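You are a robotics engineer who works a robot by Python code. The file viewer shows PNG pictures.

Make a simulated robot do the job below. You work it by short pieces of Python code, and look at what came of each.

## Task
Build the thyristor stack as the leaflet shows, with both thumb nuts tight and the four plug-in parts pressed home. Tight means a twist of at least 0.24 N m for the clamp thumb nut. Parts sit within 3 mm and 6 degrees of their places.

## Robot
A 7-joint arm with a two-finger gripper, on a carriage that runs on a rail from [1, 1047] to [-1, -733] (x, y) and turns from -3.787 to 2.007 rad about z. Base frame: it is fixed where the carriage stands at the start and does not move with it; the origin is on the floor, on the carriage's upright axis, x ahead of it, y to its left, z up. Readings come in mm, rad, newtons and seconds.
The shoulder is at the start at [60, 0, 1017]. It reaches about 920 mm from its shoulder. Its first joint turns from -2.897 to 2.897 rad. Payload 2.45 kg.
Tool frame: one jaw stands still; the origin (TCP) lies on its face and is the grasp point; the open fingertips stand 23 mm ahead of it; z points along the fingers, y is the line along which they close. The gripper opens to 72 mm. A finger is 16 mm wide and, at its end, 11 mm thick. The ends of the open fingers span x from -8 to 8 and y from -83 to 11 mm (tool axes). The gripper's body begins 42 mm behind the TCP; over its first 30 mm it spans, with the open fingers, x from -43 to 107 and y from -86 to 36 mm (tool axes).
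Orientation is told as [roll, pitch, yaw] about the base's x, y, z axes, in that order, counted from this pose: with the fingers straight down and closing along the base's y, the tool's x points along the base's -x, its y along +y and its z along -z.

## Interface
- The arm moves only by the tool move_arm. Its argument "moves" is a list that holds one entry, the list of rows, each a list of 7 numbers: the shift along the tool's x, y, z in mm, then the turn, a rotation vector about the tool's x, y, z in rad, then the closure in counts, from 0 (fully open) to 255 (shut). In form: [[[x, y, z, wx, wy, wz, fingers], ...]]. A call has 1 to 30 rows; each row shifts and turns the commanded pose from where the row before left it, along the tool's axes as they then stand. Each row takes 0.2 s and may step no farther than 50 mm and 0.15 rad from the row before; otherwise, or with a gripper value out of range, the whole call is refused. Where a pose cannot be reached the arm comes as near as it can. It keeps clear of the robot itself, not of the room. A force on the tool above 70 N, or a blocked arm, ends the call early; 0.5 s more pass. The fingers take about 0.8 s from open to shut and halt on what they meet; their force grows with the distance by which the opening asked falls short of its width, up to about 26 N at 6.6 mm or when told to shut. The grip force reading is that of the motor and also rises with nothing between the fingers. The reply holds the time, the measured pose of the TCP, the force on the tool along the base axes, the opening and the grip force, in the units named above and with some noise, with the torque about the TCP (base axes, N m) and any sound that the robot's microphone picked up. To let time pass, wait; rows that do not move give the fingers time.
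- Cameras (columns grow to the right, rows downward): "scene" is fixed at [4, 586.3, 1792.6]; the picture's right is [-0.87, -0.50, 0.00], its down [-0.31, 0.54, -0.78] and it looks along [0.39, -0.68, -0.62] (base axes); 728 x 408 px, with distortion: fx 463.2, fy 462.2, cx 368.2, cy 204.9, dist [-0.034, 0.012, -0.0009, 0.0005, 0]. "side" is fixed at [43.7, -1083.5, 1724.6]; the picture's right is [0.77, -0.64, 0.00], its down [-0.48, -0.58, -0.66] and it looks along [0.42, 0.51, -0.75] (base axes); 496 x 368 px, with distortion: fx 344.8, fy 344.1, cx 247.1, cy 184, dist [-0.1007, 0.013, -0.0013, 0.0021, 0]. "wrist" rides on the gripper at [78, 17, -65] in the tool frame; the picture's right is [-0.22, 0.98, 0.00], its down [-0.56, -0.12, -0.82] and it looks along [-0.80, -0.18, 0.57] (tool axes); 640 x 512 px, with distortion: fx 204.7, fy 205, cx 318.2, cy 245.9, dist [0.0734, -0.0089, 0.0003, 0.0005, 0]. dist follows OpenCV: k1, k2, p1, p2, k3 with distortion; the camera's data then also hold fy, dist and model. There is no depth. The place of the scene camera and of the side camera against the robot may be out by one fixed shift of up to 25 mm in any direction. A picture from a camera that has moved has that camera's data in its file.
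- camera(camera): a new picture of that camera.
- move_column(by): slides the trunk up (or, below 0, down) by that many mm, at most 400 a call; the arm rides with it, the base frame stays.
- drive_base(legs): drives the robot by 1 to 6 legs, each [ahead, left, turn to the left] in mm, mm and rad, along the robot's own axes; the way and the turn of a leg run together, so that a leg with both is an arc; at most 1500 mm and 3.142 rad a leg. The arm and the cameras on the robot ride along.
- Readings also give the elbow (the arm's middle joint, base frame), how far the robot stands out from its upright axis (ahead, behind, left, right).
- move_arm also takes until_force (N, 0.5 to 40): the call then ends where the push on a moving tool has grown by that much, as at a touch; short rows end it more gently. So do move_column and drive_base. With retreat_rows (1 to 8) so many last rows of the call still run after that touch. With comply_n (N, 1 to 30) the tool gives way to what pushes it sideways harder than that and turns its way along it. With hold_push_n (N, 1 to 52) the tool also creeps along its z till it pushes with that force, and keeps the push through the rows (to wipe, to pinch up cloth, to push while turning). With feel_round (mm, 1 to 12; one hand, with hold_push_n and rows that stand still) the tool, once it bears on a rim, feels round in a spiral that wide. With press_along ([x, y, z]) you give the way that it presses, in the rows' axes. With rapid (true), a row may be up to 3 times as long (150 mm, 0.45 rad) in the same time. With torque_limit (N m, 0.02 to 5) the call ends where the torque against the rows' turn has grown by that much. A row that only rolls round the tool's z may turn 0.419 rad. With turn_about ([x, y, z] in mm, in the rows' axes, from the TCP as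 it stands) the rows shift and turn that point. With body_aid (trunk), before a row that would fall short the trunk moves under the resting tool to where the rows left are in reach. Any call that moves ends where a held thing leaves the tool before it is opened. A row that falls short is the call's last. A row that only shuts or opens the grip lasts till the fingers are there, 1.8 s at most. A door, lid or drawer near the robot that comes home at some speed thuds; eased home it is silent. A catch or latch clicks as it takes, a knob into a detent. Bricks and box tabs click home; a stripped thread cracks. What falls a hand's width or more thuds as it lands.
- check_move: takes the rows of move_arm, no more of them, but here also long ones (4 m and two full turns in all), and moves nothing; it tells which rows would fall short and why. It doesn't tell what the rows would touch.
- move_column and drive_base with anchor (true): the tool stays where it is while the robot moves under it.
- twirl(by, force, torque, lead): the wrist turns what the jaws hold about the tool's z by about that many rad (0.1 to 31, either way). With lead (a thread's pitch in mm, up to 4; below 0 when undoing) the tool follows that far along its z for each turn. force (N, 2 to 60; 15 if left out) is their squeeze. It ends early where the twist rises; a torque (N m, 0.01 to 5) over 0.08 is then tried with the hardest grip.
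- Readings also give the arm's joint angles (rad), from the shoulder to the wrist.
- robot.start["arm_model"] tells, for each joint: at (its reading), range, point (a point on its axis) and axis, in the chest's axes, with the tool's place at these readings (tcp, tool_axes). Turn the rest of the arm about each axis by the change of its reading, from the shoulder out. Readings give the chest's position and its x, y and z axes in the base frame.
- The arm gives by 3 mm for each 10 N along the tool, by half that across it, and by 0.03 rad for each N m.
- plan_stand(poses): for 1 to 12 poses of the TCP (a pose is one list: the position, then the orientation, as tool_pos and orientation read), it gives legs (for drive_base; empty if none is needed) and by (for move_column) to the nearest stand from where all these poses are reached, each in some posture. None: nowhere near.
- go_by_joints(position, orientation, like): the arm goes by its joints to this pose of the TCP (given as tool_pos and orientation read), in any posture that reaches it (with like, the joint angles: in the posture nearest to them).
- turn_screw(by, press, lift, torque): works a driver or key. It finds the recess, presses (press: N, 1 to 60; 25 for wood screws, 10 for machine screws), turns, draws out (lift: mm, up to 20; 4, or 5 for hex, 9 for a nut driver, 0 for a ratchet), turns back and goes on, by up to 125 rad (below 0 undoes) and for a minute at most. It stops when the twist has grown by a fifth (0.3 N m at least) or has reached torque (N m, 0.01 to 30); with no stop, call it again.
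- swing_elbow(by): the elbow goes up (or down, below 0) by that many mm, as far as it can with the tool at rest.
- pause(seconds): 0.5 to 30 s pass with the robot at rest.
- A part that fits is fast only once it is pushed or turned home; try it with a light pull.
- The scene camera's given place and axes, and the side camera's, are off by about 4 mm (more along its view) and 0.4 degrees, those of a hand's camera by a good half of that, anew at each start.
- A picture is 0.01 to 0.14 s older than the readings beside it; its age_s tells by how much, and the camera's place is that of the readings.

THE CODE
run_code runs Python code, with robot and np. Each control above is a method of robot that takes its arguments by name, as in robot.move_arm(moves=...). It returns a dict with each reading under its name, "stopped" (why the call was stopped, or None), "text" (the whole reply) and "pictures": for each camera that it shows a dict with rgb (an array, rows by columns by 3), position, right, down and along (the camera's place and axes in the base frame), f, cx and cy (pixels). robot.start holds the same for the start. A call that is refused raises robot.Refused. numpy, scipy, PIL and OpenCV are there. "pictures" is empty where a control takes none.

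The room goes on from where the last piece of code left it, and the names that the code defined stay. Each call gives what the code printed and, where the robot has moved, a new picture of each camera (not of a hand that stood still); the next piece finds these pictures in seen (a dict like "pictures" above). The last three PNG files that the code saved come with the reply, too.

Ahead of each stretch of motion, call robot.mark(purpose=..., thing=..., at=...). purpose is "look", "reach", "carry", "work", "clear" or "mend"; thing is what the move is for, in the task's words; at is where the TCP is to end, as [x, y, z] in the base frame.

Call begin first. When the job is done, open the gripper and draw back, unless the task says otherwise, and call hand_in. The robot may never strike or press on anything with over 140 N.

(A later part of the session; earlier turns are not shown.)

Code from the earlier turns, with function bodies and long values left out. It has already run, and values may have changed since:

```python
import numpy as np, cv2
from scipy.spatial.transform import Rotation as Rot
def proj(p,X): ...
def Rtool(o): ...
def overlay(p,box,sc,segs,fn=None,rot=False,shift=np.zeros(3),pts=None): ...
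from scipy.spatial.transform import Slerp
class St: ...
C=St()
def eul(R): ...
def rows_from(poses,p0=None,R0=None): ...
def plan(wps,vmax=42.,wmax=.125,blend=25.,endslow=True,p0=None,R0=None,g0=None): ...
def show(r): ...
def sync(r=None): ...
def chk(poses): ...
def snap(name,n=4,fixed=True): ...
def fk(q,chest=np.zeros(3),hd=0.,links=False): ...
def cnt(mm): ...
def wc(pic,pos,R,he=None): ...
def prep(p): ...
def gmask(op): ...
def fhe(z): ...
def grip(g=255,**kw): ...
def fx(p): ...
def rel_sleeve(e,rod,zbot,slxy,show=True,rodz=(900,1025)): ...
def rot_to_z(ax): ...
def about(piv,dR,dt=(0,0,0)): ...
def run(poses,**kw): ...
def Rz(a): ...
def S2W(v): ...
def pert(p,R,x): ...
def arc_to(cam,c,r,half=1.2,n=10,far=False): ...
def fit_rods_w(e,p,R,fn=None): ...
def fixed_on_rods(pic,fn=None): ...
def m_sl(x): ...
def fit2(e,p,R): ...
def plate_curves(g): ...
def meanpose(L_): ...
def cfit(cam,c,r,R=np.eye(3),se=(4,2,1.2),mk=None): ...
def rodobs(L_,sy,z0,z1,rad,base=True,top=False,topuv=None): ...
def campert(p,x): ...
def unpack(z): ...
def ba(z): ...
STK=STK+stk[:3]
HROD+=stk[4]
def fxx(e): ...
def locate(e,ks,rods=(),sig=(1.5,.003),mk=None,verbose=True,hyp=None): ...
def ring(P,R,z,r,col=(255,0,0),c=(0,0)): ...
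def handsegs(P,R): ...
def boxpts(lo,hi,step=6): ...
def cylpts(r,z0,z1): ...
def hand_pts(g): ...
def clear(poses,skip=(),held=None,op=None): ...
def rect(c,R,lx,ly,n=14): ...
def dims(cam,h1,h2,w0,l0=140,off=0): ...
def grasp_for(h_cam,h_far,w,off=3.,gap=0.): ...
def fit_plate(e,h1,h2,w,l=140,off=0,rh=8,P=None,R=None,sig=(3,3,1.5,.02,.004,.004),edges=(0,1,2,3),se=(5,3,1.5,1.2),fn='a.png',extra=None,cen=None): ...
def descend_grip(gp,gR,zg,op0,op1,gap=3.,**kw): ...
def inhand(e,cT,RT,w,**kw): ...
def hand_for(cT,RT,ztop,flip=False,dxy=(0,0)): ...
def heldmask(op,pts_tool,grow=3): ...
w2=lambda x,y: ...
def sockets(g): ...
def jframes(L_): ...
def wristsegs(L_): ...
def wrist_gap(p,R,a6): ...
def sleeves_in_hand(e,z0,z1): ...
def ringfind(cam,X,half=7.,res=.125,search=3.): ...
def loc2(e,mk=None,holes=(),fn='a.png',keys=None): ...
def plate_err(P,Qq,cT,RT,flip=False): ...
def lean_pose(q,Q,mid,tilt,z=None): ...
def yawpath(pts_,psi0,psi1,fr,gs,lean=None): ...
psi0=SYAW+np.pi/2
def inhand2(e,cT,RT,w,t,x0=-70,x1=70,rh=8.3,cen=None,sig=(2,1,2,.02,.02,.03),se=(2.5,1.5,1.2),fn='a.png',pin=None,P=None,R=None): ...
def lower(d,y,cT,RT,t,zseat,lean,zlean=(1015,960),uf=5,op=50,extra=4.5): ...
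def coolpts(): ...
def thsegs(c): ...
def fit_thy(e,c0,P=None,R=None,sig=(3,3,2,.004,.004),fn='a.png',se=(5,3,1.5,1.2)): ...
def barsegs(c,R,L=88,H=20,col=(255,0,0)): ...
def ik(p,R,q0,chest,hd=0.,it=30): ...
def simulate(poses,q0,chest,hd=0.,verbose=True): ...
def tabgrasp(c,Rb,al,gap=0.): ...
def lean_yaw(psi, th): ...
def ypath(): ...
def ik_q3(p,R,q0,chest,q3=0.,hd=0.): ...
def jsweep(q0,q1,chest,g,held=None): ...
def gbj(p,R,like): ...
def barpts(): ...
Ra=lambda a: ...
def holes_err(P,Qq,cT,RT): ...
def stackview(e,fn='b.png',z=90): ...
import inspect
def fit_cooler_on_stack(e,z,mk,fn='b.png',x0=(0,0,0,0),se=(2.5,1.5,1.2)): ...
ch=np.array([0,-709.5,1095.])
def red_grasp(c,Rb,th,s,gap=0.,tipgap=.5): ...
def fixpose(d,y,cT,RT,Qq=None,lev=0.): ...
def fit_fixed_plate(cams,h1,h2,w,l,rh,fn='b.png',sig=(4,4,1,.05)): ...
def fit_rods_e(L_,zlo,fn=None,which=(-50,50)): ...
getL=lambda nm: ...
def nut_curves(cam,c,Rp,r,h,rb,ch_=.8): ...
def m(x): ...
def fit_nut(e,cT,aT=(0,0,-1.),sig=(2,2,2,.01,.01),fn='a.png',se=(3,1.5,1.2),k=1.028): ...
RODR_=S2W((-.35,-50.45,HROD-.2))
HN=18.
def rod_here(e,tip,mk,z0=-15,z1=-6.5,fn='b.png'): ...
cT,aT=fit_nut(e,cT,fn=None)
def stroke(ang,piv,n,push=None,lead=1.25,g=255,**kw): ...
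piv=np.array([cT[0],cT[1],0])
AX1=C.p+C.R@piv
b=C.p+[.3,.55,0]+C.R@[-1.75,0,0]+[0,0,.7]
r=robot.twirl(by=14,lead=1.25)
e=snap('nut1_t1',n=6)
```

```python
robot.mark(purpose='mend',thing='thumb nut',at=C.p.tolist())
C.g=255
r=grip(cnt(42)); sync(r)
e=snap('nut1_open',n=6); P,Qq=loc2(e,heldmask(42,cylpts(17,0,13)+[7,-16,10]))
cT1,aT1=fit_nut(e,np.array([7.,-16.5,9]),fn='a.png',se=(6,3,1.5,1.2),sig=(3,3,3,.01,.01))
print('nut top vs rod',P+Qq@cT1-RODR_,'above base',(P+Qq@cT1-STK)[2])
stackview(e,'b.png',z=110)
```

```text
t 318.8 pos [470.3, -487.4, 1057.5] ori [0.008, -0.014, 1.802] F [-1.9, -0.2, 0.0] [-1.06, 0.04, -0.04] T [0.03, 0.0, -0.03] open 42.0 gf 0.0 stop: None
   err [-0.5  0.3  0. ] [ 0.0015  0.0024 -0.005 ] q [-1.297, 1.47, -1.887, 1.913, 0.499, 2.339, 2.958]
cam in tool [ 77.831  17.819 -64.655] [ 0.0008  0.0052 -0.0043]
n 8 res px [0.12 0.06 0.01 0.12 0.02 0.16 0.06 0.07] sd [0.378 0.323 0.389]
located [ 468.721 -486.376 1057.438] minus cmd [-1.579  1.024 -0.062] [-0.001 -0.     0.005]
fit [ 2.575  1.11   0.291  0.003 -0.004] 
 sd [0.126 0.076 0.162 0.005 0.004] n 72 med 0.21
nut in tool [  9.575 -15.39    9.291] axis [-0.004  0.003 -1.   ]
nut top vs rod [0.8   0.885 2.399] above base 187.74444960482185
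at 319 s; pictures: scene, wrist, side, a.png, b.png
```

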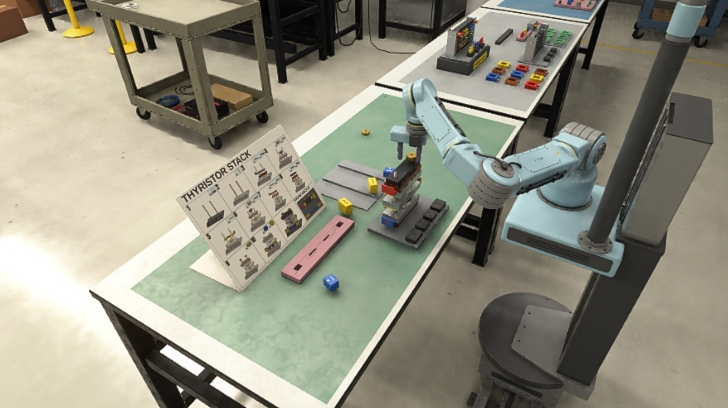

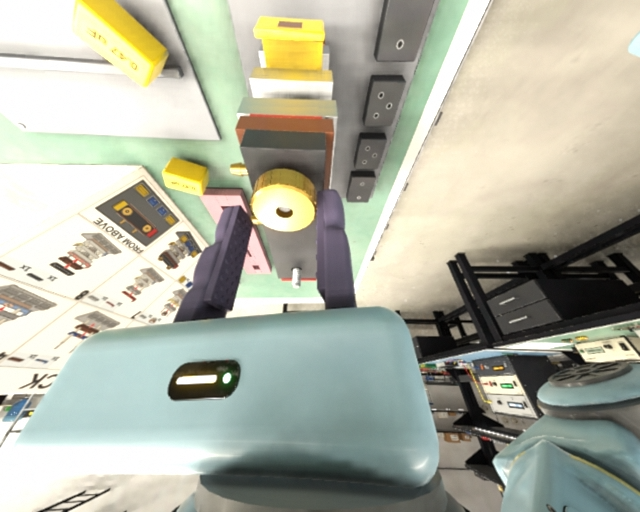

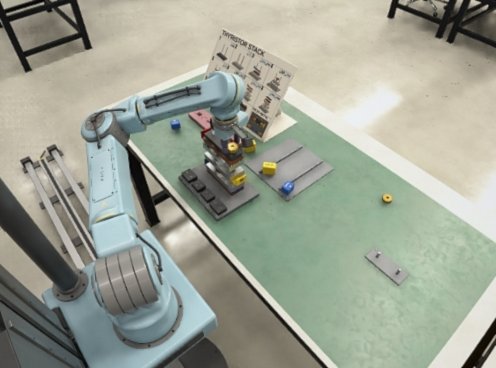

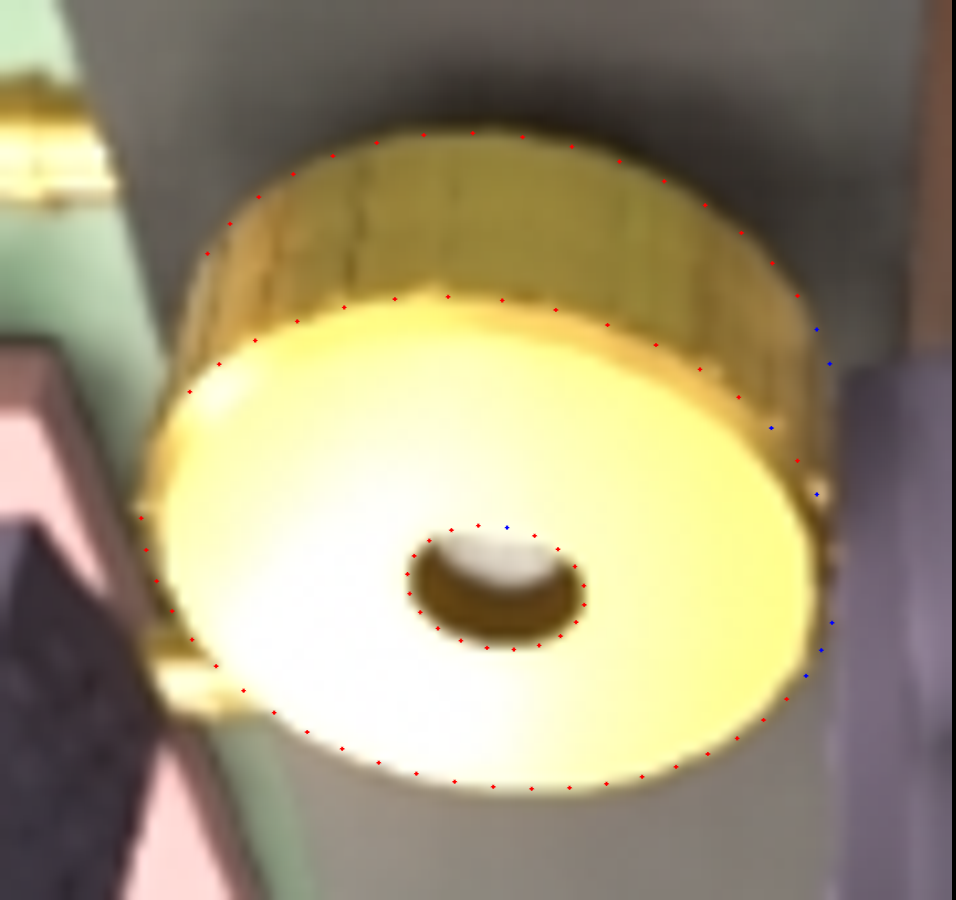

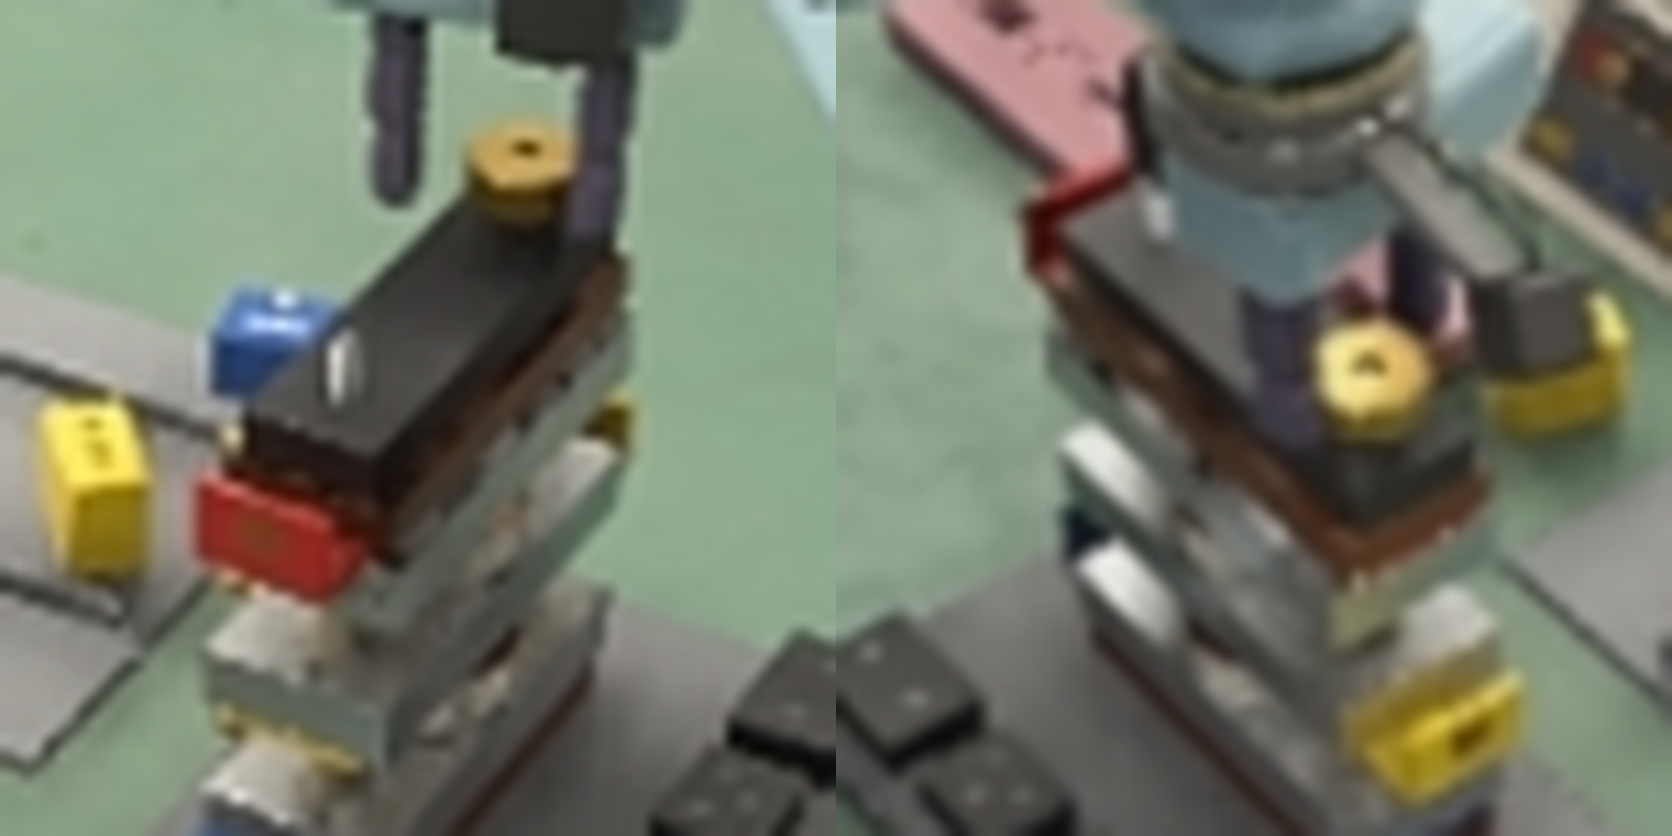

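```python
N2=np.array([847.6,-838.2,857.5])
def nut_grasp(top,psi,th,zc=17.3,gap=0.):
    R=lean_yaw(psi,-th); mid=top-[0,0,6]; return mid-R@[0,-15.9-gap,zc],R
for psi in (-.36,-.16,0.04,.2):
  for th in (.38,.41,.44):
    p_,R_=nut_grasp(N2,psi,th); q,er=ik_q3(p_,R_,[0,1.3,0,.6,0,1,0],ch); print(psi,th,p_.round(1),q.round(2),round(er,4))
```

```text
-0.36 0.38 [ 847.2 -821.1  867.6] [ 0.12  1.49 -0.    0.37 -0.4   1.07  0.  ] 0.0
-0.36 0.41 [ 846.7 -820.9  867.4] [ 0.12  1.43 -0.    0.5  -0.38  0.95  0.06] 0.0
-0.36 0.44 [ 846.3 -820.7  867.2] [ 0.12  1.4  -0.    0.58 -0.38  0.86  0.11] 0.0
-0.16 0.38 [ 843.8 -821.5  867.6] [ 0.14  1.43 -0.    0.5  -0.27  0.97 -0.23] 0.0
-0.16 0.41 [ 843.3 -821.4  867.4] [ 0.14  1.4  -0.    0.58 -0.24  0.87 -0.2 ] 0.0
-0.16 0.44 [ 842.9 -821.3  867.2] [ 0.14  1.37 -0.    0.66 -0.22  0.79 -0.18] 0.0
0.04 0.38 [ 840.6 -822.6  867.6] [ 0.16  1.42 -0.    0.53 -0.15  0.96 -0.51] 0.0
0.04 0.41 [ 840.1 -822.6  867.4] [ 0.16  1.39  0.    0.61 -0.11  0.87 -0.5 ] 0.0
0.04 0.44 [ 839.6 -822.6  867.2] [ 0.16  1.36  0.    0.67 -0.07  0.79 -0.5 ] 0.0
0.2 0.38 [ 838.2 -823.9  867.6] [ 0.18  1.42  0.    0.51 -0.09  1.   -0.74] 0.0
0.2 0.41 [ 837.7 -824.   867.4] [ 0.18  1.39  0.    0.59 -0.03  0.91 -0.74] 0.0
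0.2 0.44 [ 837.2 -824.1  867.2] [ 0.18  1.37  0.    0.66  0.02  0.84 -0.75] 0.0
at 319 s; pictures: none, as the robot has not moved
```

```python
THN=.38; PSN=.04
gp,gR=nut_grasp(N2,PSN,THN,gap=5); pre=gp+[-4,0,45]
up=C.p+C.R[:,1]*2+[0,0,85]
ps=plan([(C.p+C.R[:,1]*2+[0,0,8],None,cnt(42)),(up,None,cnt(42))]); chk(ps)
qa,_=simulate(ps,C.last['joint angles'],ch)
qb_,er=ik_q3(pre,gR,[0.16,1.3,0,.6,0,1,-.5],ch); print(qb_,er)
jsweep(qa,qb_,ch,cnt(42))
for u in np.linspace(0,1,9):
    P_,R_,Lk=fk(qa+(qb_-qa)*u,ch,0,True); print(round(u,2),'elbow',Lk[3].round(0),'wrist',Lk[5].round(0),'tcp',P_.round(0),'cam',(P_+R_@[107,18,-70]).round(0))
```

```text
4 every row is in reach
q end [-1.307  1.283 -1.935  1.796  0.314  2.365  3.003] min [-1.307  1.283 -1.935  1.796  0.314  2.343  2.966] max [-1.305  1.434 -1.898  1.896  0.462  2.365  3.003] err 0.0 arm-rod 147.9 end 216.8
[ 0.155  1.308 -0.     0.636 -0.158  0.965 -0.504] 3.355739559275662e-10
clear: [(('fixed', 'table'), -14.3), (('moving', 'table'), -5.2), (('fixed', 'rod'), 40.9), (('cam', 'table'), 42.7), (('body', 'table'), 44.5)]
tcp [(468, -488, 1143), (530, -562, 1059), (581, -628, 980), (629, -677, 909), (687, -710, 860), (760, -745, 857), (836, -818, 913)]
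0.0 elbow [ 195. -347. 1223.] wrist [ 470. -490. 1324.] tcp [ 468. -488. 1143.] cam [ 476. -597. 1211.]
0.12 elbow [ 262. -376. 1213.] wrist [ 554. -515. 1255.] tcp [ 516. -543. 1080.] cam [ 594. -621. 1148.]
0.25 elbow [ 321. -416. 1203.] wrist [ 618. -549. 1183.] tcp [ 556. -597. 1019.] cam [ 678. -619. 1057.]
0.38 elbow [ 371. -464. 1194.] wrist [ 664. -584. 1117.] tcp [ 592. -642.  961.] cam [ 713. -598.  970.]
0.5 elbow [ 410. -520. 1185.] wrist [ 697. -618. 1066.] tcp [ 629. -677.  909.] cam [ 710. -577.  917.]
0.62 elbow [ 438. -580. 1177.] wrist [ 723. -653. 1036.] tcp [ 671. -703.  869.] cam [ 690. -580.  903.]
0.75 elbow [ 455. -643. 1170.] wrist [ 745. -694. 1029.] tcp [ 722. -726.  852.] cam [ 675. -621.  911.]
0.88 elbow [ 461. -708. 1166.] wrist [ 762. -747. 1045.] tcp [ 780. -759.  865.] cam [ 681. -698.  922.]
1.0 elbow [ 457. -772. 1164.] wrist [ 769. -820. 1081.] tcp [ 836. -818.  913.] cam [ 710. -805.  938.]
at 319 s; pictures: scene, wrist, side
```

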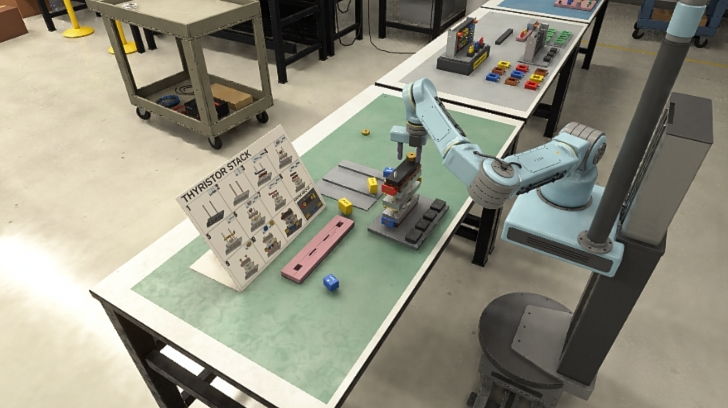

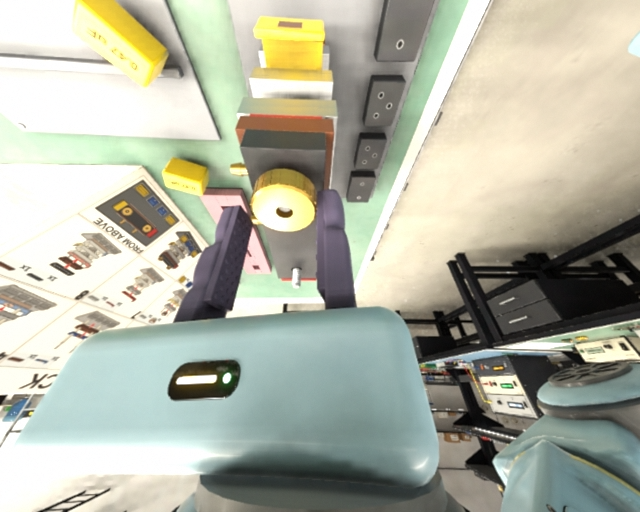

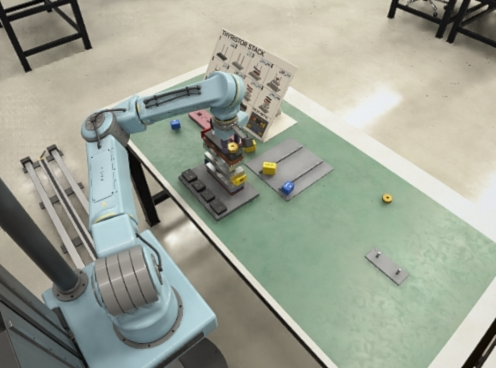

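```python
for tp_,ps_ in (([700,-760,1150],.04),([640,-700,1160],.04),([600,-660,1170],-.3),([740,-790,1120],.04)):
    Rv=lean_yaw(ps_,-.2); qv,er=ik_q3(np.array(tp_,float),Rv,[0.1,.8,0,1.2,0,1,-.5],ch); print(tp_,qv.round(2),round(er,4))
    jsweep(qa,qv,ch,cnt(42))
    zs=[fk(qa+(qv-qa)*u,ch)[0][2] for u in np.linspace(0,1,40)]; print('min z',round(min(zs)))
```

```text
[700, -760, 1150] [ 0.09  0.68 -0.    1.19 -0.32  1.26 -0.49] 0.0
clear: [(('moving', 'rod'), 45.9), (('fixed', 'rod'), 53.2), (('body', 'rod'), 73.2), (('box', 'rod'), 95.4), (('flange', 'rod'), 122.3)]
tcp [(468, -488, 1143), (506, -569, 1087), (532, -632, 1047), (561, -677, 1025), (601, -707, 1028), (651, -733, 1067), (700, -760, 1150)]
min z 1022
[640, -700, 1160] [-0.01  0.51 -0.    1.47 -0.3   1.13 -0.34] 0.0
clear: [(('moving', 'rod'), 44.9), (('fixed', 'rod'), 56.7), (('body', 'rod'), 73.1), (('box', 'rod'), 100.7), (('flange', 'rod'), 125.4)]
tcp [(468, -488, 1143), (495, -573, 1091), (509, -633, 1055), (527, -672, 1036), (557, -692, 1042), (598, -700, 1081), (640, -700, 1160)]
min z 1035
[600, -660, 1170] [-0.12  0.42 -0.    1.59 -0.4   1.12  0.17] 0.0
clear: [(('moving', 'rod'), 43.5), (('fixed', 'rod'), 58.3), (('body', 'rod'), 70.7), (('box', 'rod'), 101.9), (('cam', 'rod'), 111.2)]
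tcp [(468, -488, 1143), (486, -571, 1094), (492, -628, 1062), (504, -662, 1047), (528, -676, 1054), (564, -674, 1093), (600, -660, 1170)]
min z 1046
[740, -790, 1120] [ 0.13  0.83 -0.    0.99 -0.34  1.33 -0.55] 0.0
clear: [(('moving', 'rod'), 45.4), (('fixed', 'rod'), 49.9), (('body', 'rod'), 70.3), (('box', 'rod'), 88.9), (('flange', 'rod'), 116.8)]
tcp [(468, -488, 1143), (513, -565, 1082), (547, -627, 1036), (583, -674, 1007), (630, -710, 1004), (686, -744, 1039), (740, -790, 1120)]
min z 1002
at 319 s; pictures: none, as the robot has not moved
```

```python
def yawplan(wps,vmax=45.,wmax=.14,g0=None):
    """wps: (pos, psi (unwrapped), lean, grip); dense slerp-safe"""
    out=[]; 
    for a,b in zip(wps[:-1],wps[1:]):
        n=max(1,int(np.ceil(abs(b[1]-a[1])/1.0)))
        for i in range(1,n+1):
            u=i/n; out.append((np.array(a[0])*(1-u)+np.array(b[0])*u,lean_yaw(a[1]*(1-u)+b[1]*u,a[2]*(1-u)+b[2]*u),a[3]*(1-u)+b[3]*u))
    return out
ps0=eul(C.R)[2]; g=cnt(42); p1=C.p+C.R[:,1]*2
wp=[(p1+[0,0,8],None,g),(p1+[0,0,45],None,g)]+yawplan([(p1+[0,0,45],ps0,0,g),([520,-560,1120],ps0+1.3,0,g),([740,-760,1040],ps0+3.9,-.2,g),([815,-808,955],2*np.pi+PSN,-THN,g),(pre,2*np.pi+PSN,-THN,g)])
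ps=plan(wp,vmax=48,wmax=.26,blend=30); print(len(ps))
clear(ps); qe,out=simulate(ps,C.last['joint angles'],ch)
for (q,er,dm),(p_,R_,_) in list(zip(out,ps))[::3]:
    Lk=fk(q,ch,0,True)[2]; print(q.round(2),'elbow',Lk[3].round(0),'tcp',p_.round(0),round(dm))
r=robot.check_move(moves=[rows_from(ps)]); print(r['text'])
```

```text
21
clear: [(('fixed', 'rod'), 10.3), (('moving', 'rod'), 23.9), (('fixed', 'table'), 47.7), (('moving', 'table'), 47.7), (('body', 'rod'), 61.8)]
q end [ 0.046  1.329 -0.402  0.637  0.304  1.018 -0.689] min [-1.304  0.939 -1.903  0.637  0.23   0.942 -0.702] max [ 0.046  1.413 -0.395  1.884  0.479  2.344  2.97 ] err 0.0002 arm-rod 157.1 end 211.2
[-1.3   1.41 -1.9   1.88  0.44  2.34  2.97] elbow [ 200. -334. 1171.] tcp [ 469. -488. 1083.] 157
[-1.25  1.22 -1.79  1.82  0.47  2.07  2.47] elbow [ 216. -363. 1243.] tcp [ 495. -525. 1112.] 188
[-1.11  1.03 -1.57  1.73  0.46  1.8   1.87] elbow [ 248. -415. 1305.] tcp [ 533. -571. 1115.] 206
[-0.83  0.94 -1.26  1.54  0.36  1.61  1.27] elbow [ 313. -486. 1324.] tcp [ 598. -631. 1092.] 218
[-0.57  0.95 -1.    1.34  0.27  1.43  0.66] elbow [ 364. -551. 1316.] tcp [ 663. -690. 1068.] 216
[-0.31  0.98 -0.74  1.15  0.23  1.24 -0.01] elbow [ 403. -625. 1299.] tcp [ 729. -750. 1044.] 229
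[-0.01  1.16 -0.4   0.89  0.33  0.94 -0.7 ] elbow [ 446. -721. 1225.] tcp [ 811. -805.  957.] 228
every row is in reach
at 319 s; pictures: scene, wrist, side
```

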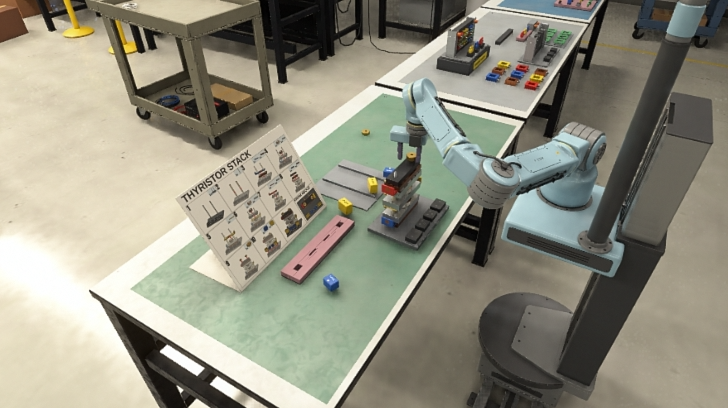

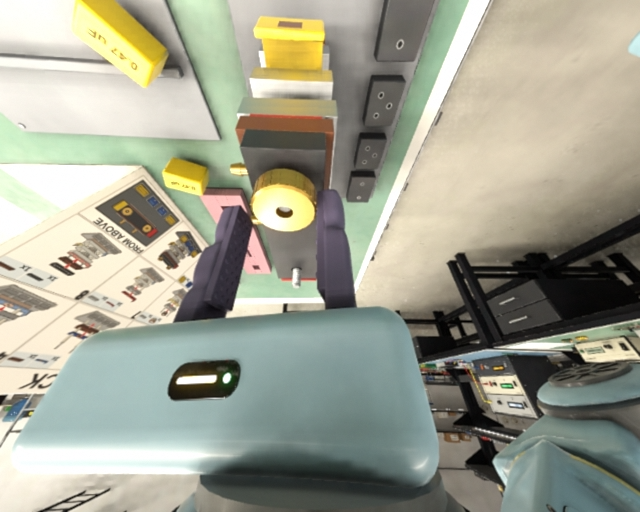

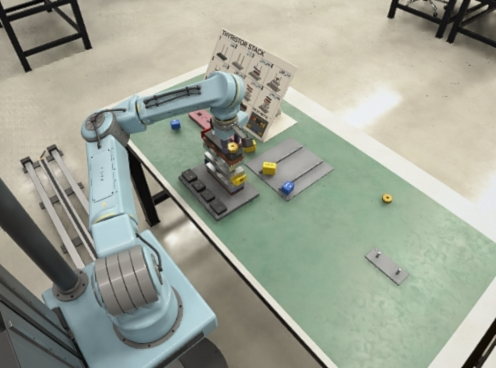

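```python
ps=plan(wp,vmax=45,wmax=.136,blend=25); print(len(ps)); clear(ps)
robot.mark(purpose='reach',thing='thumb nut',at=pre.tolist())
r=run(ps)
e=snap('pre_nut2',n=8)
cT0=C.R.T@(N2-C.p); aT0=C.R.T@[0,0,1.]
cam=wc(e['w'],C.p,C.R); u=proj(cam,N2)[0]
overlay(cam,(int(u[0])-50,int(u[1])-55,int(u[0])+50,int(u[1])+45),9,ring(N2,np.eye(3),-1,16.4)+ring(N2,np.eye(3),-11.7,16.4)+ring(N2,np.eye(3),0,4.2)+ring(N2,np.eye(3),-17.3,8,(0,0,255)),fn='a.png');
```

```text
37
clear: [(('fixed', 'rod'), 10.4), (('moving', 'rod'), 23.7), (('fixed', 'table'), 47.7), (('moving', 'table'), 47.7), (('body', 'rod'), 61.5)]
t 325.2 pos [735.3, -763.8, 1043.2] ori [-0.005, -0.203, -0.613] F [0.0, -0.5, -1.0]  T [0.0, 0.01, 0.01] open 42.0 gf 0.0 stop: None
   err [-1.958 -6.516  2.843] [-0.0081 -0.0011  0.0023] q [-0.271, 0.979, -0.716, 1.131, 0.223, 1.22, -0.105]
t 327.1 pos [833.0, -825.7, 914.6] ori [-0.01, -0.378, 0.037] F [-0.1, 0.3, 0.0]  T [0.01, 0.0, 0.0] open 42.0 gf 0.1 stop: None
   err [-3.352 -8.127  2.034] [-0.0094  0.0016 -0.0067] q [0.052, 1.321, -0.421, 0.649, 0.316, 1.018, -0.7]
cam in tool [ 76.654  18.886 -65.492] [-0.0021  0.0023 -0.0031]
at 327 s; pictures: scene, wrist, side, a.png
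```

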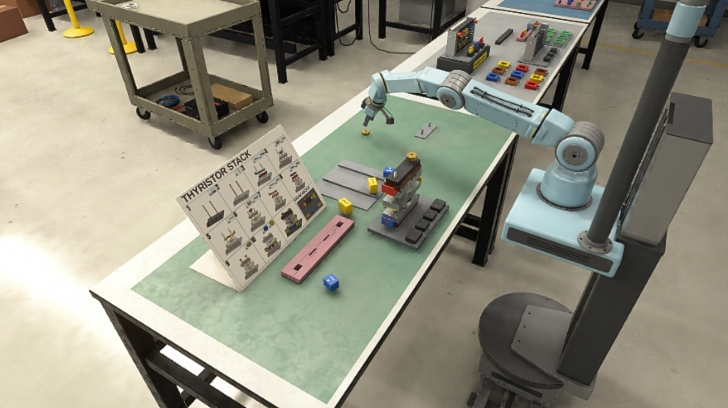

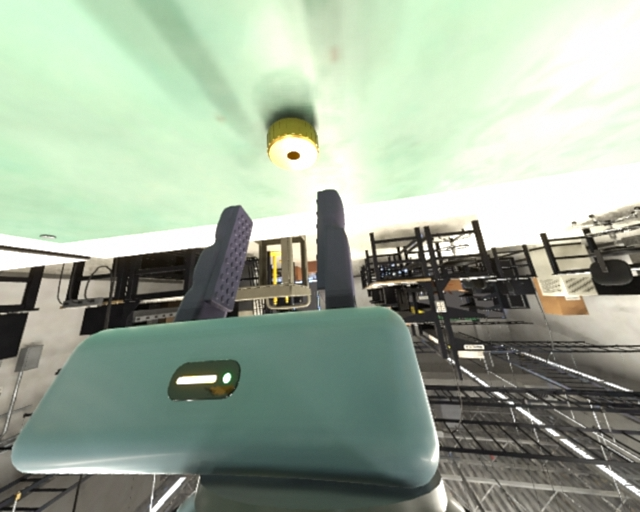

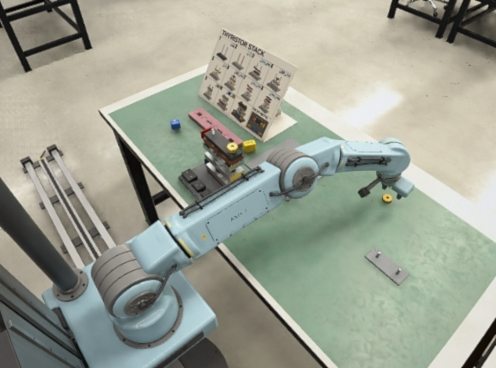

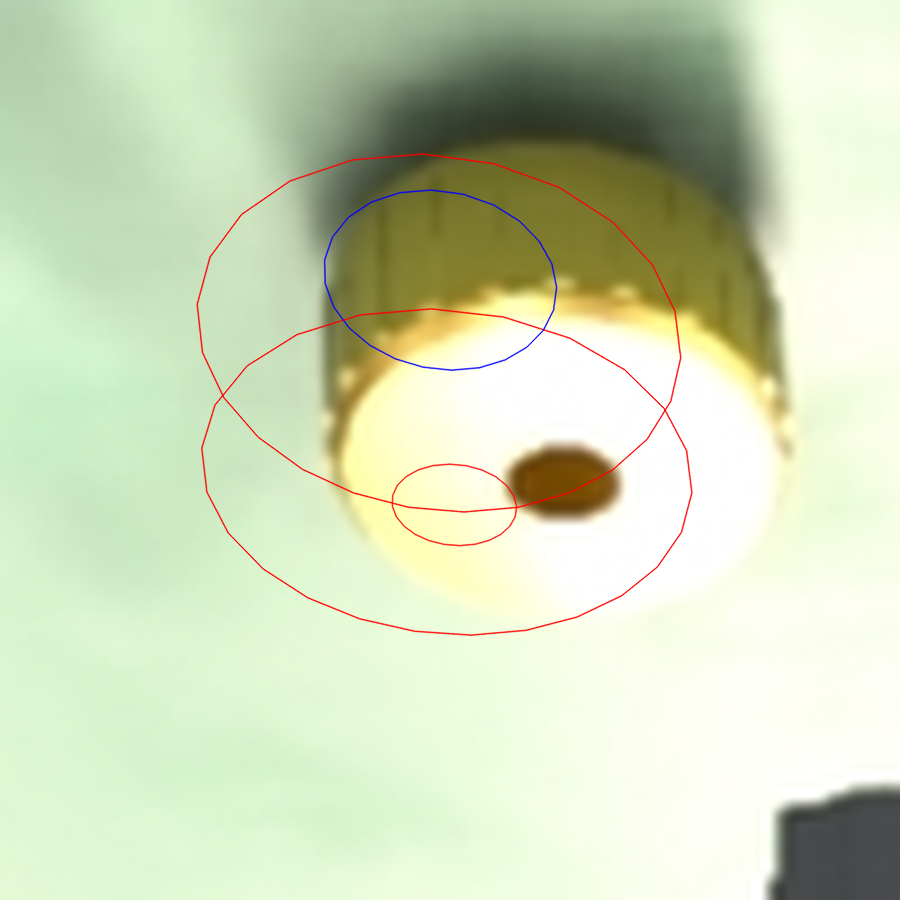

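```python
pm,Rm_=meanpose(e); print(pm,Rot.from_matrix(Rm_@C.R.T).as_rotvec())
C.R=Rot.from_rotvec([-.008,0,-.005]).as_matrix()@C.R; C.p=pm.copy()
cT2,aT2=fit_nut(e,C.R.T@(N2-C.p),C.R.T@[0,0,1.],sig=(3,3,3,.004,.004),se=(5,3,1.5,1.2)); top=C.p+C.R@cT2; print(top)
```

```text
[ 833.492 -824.546  914.951] [-0.009  0.003 -0.005]
fit [-0.815 -0.692  1.291 -0.     0.004] 
 sd [0.144 0.09  0.293 0.003 0.003] n 77 med 0.27
nut in tool [  7.868 -14.372  59.803] axis [-0.366 -0.008 -0.93 ]
[ 848.859 -838.856  856.608]
at 327 s; pictures: a.png
```

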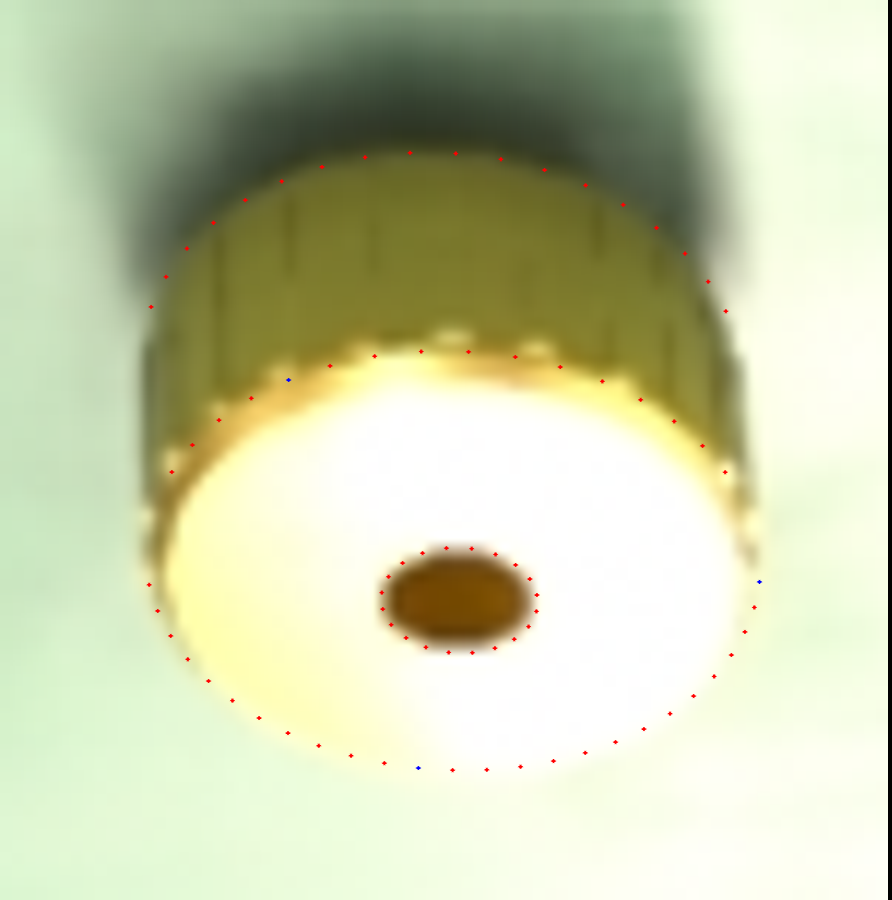

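```python
top=np.array([848.6,-838.7,857.])
gp,gR=nut_grasp(top,PSN,THN,gap=4)
robot.mark(purpose='reach',thing='thumb nut',at=gp.tolist())
r=run([(gp+[-2,-.5,36],gR,cnt(42)),(gp+[-.5,0,17],gR,cnt(41)),(gp+[0,0,3],gR,cnt(40))])
e=snap('at_nut2',n=8)
cT2,aT2=fit_nut(e,C.R.T@(top-C.p),C.R.T@[0,0,1.],sig=(3,3,3,.006,.006),se=(5,3,1.5,1.2),fn='b.png'); top=C.p+C.R@cT2; print(top)
gp,gR=nut_grasp(top,PSN,THN,gap=0.2); print(gp-C.p)
```

```text
t 328.3 pos [841.4, -820.3, 870.4] ori [0.0, -0.38, 0.042] F [-0.5, -0.3, 0.2]  T [-0.01, 0.0, 0.01] open 39.9 gf 0.0 stop: None
   err [ 0.008 -1.227  0.334] [-0.     0.     0.002] q [0.073, 1.442, -0.415, 0.504, 0.309, 1.033, -0.668]
cam in tool [ 76.4    17.019 -65.835] [-0.0004  0.0069  0.0001]
fit [ 0.581  0.241 -1.013  0.003  0.007] 
 sd [0.211 0.111 0.227 0.003 0.003] n 70 med 0.21
nut in tool [ -0.532 -19.659  13.501] axis [-0.364  0.003 -0.931]
[ 847.676 -838.496  857.725]
[-0.772 -3.593 -2.275]
at 328 s; pictures: scene, wrist, side, b.png
```

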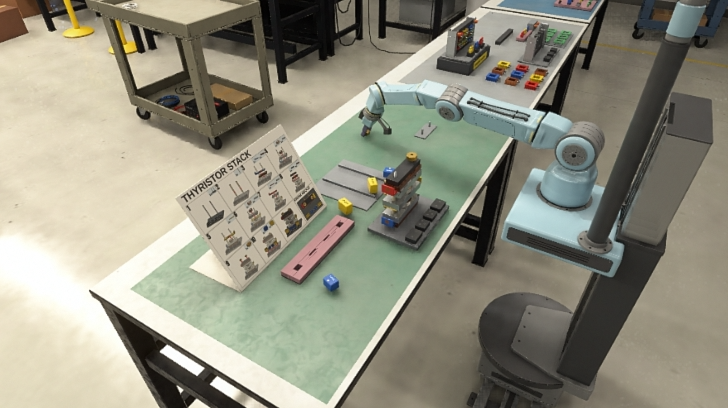

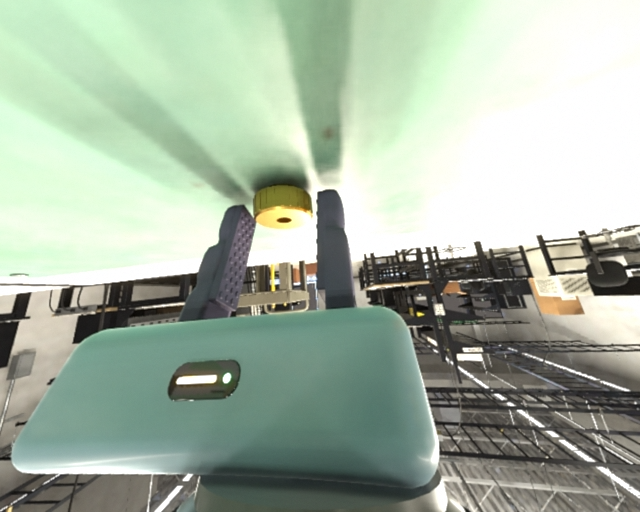

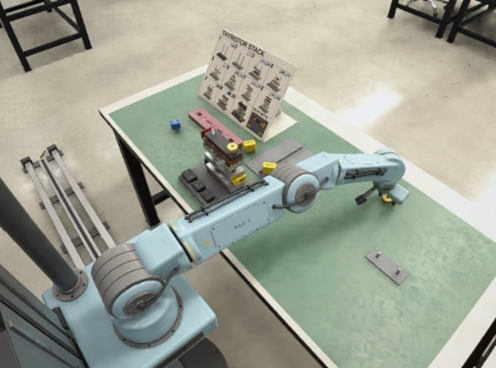

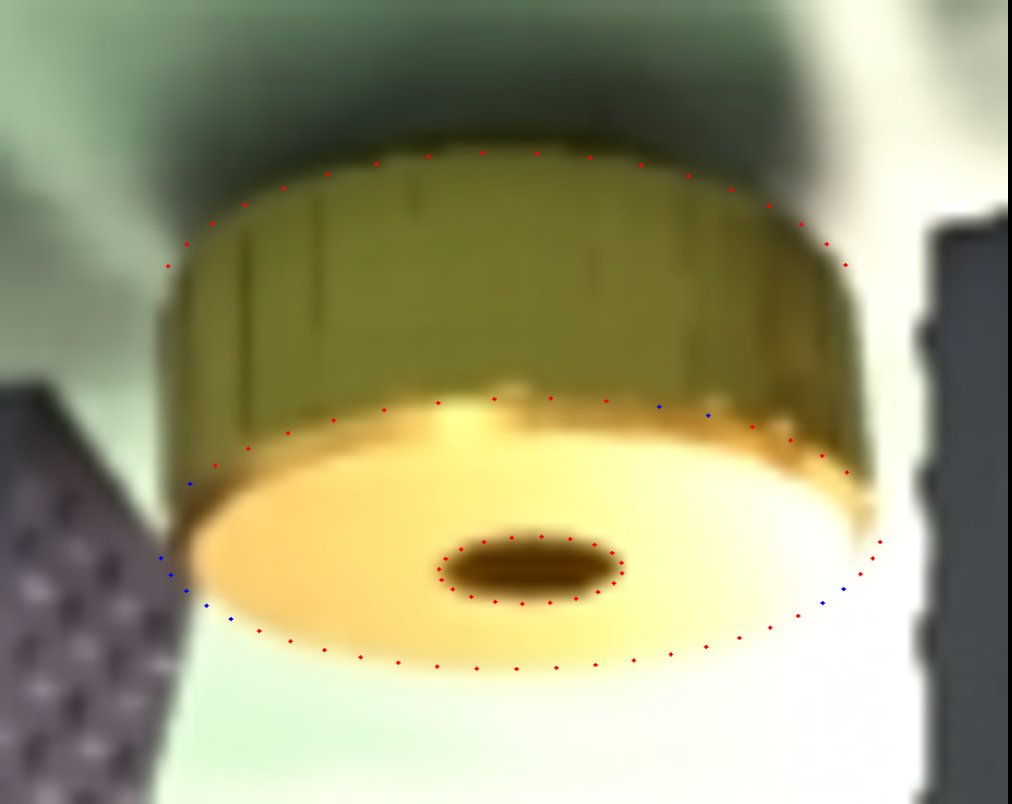

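```python
r=run([(gp,gR,cnt(36))]); r=grip(255)
e=snap('nut2_held',n=8,fixed=False)
cT,aT=fit_nut(e,C.R.T@(top-C.p)+[0,.5,0],C.R.T@[0,0,1.],sig=(2,2,2,.01,.01),fn='b.png')
assert 30<r['opening']<32.5
aT=(aT+C.R.T@[0,0,1.])/2; aT/=np.linalg.norm(aT)
RODL_=S2W((.35,49.8,HROD-.2))
hR=lean_yaw(psi0 if abs(psi0-1.553)<.01 else 1.553,-THN); hR=Rot.from_rotvec(np.cross(hR@aT,[0,0,1.])).as_matrix()@hR
hp=RODL_+[0,0,7+HN]-hR@cT-[-1,1.9,.5]; print(hp)
ey_=np.array([0,-1.,0]); RN=np.stack([np.cross(ey_,aT),ey_,aT],1); held=cylpts(16.4,-18,0)@RN.T+cT
Rm=Slerp([0,1],Rot.from_matrix([C.R,hR]))
ps=plan([(C.p+[-8,2,45],None,255),([640,-560,1085],Rm(.6).as_matrix(),255),(hp+[30,-12,22],Rm(.97).as_matrix(),255),(hp,hR,255)],vmax=44,wmax=.13)
clear(ps,held=held,op=31); simulate(ps,C.last['joint angles'],ch); print(len(ps))
```

```text
t 329.0 pos [839.9, -823.4, 867.7] ori [0.0, -0.38, 0.042] F [-0.5, -0.5, -0.1]  T [0.01, 0.02, -0.01] open 36.0 gf 0.1 stop: None
   err [-0.72  -0.735 -0.091] [-0.     0.     0.002] q [0.079, 1.445, -0.412, 0.506, 0.312, 1.028, -0.674]
t 329.8 pos [839.9, -823.7, 867.8] ori [0.0, -0.38, 0.042] F [0.2, 0.4, 1.3] [0.08, -0.22, 0.12] T [0.03, 0.01, -0.01] open 30.6 gf 25.8 stop: None
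   err [-0.72  -1.035  0.009] [-0.     0.     0.002] q [0.079, 1.445, -0.412, 0.506, 0.311, 1.028, -0.674]
cam in tool [ 76.7    17.423 -65.308] [ 0.0003  0.0059 -0.0017]
fit [ 0.127  0.644 -0.267  0.001  0.016] 
 sd [0.26  0.143 0.272 0.005 0.004] n 53 med 0.17
nut in tool [ -2.098 -14.956  11.461] axis [-0.356  0.001 -0.935]
[ 473.403 -400.413 1079.928]
clear: [(('held', 'table'), 6.7), (('fixed', 'table'), 10.4), (('moving', 'table'), 10.4), (('held', 'rod'), 11.0), (('fixed', 'rod'), 15.2)]
q end [-0.404  0.466  0.171  1.857  0.193  0.765 -1.494] min [-0.404  0.466 -0.402  0.615  0.156  0.765 -1.494] max [ 0.055  1.369  0.171  1.857  0.36   0.996 -0.69 ] err 0.0002 arm-rod 143.5 end 143.5
17
at 330 s; pictures: scene, wrist, side, b.png
```

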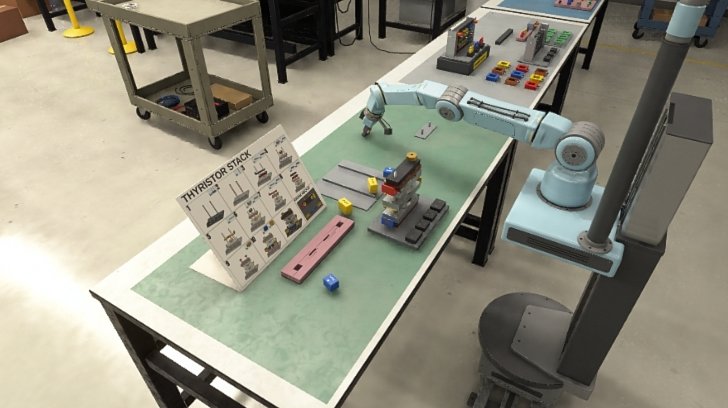

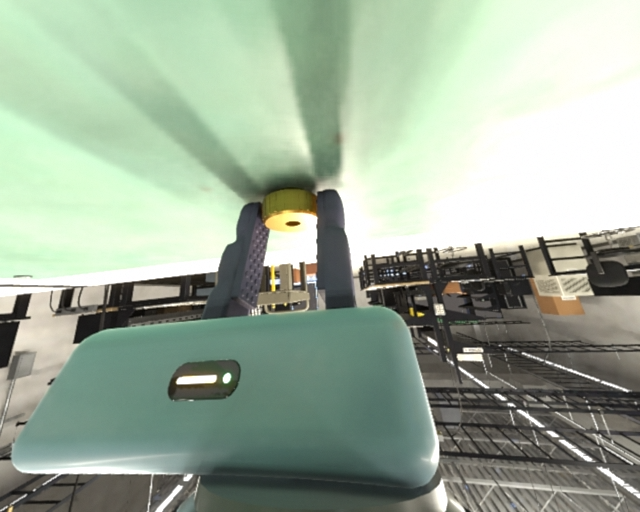

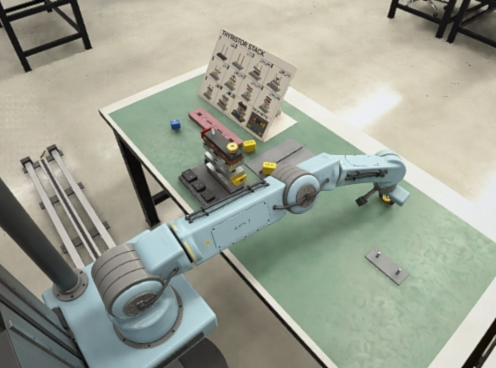

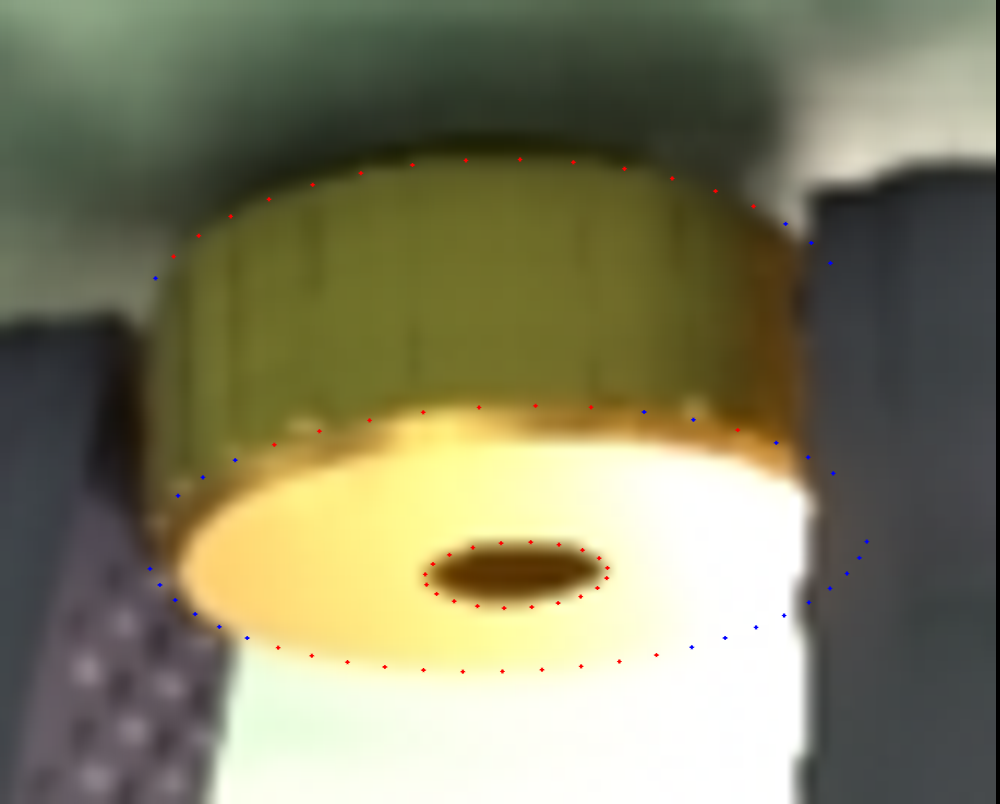

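```python
aTrue=C.R.T@[0,0,1.]
robot.mark(purpose='carry',thing='thumb nut',at=hp.tolist())
r=run(ps)
e=snap('nut2_over',n=8); mk=heldmask(31,held); P,Qq=loc2(e,mk)
cT,aT=fit_nut(e,cT,aTrue,fn='b.png'); print('hub bottom vs rod tip',P+Qq@(cT-aTrue*HN)-RODL_,'axis',Qq@aTrue,Qq@aT)
u=proj(e['cam'],RODL_)[0]
overlay(e['cam'],(int(u[0])-70,int(u[1])-70,int(u[0])+70,int(u[1])+60),8,ring(RODL_,np.eye(3),0,3.1)+ring(RODL_,np.eye(3),-17.4,4.85)+ring(P+Qq@cT,np.eye(3),0,4.17,(0,0,255))+ring(P+Qq@cT,np.eye(3),-18,8,(0,0,255)),fn='a.png');
```

```text
t 333.8 pos [472.6, -401.3, 1079.4] ori [-0.003, -0.372, 1.555] F [0.6, -0.2, -0.2]  T [0.04, 0.02, -0.01] open 30.6 gf 26.2 stop: None
   err [-0.803 -0.887 -0.528] [ 0.0001 -0.0035  0.0004] q [-0.387, 0.464, 0.185, 1.866, 0.19, 0.752, -1.492]
cam in tool [ 76.735  17.001 -65.521] [-0.0003  0.0021 -0.0048]
no landmarks
located [ 471.744 -400.152 1080.343] minus cmd [-1.66   0.261  0.415] [-0.    -0.003  0.003]
fit [-0.433 -0.082  0.423 -0.003  0.009] 
 sd [0.272 0.145 0.277 0.005 0.003] n 57 med 0.22
nut in tool [ -2.532 -15.038  11.883] axis [-0.362 -0.003 -0.932]
hub bottom vs rod tip [-0.505 -1.195  6.73 ] axis [-0.003  0.008  1.   ] [ 0.    -0.001  1.   ]
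at 334 s; pictures: scene, wrist, side, b.png, a.png
```

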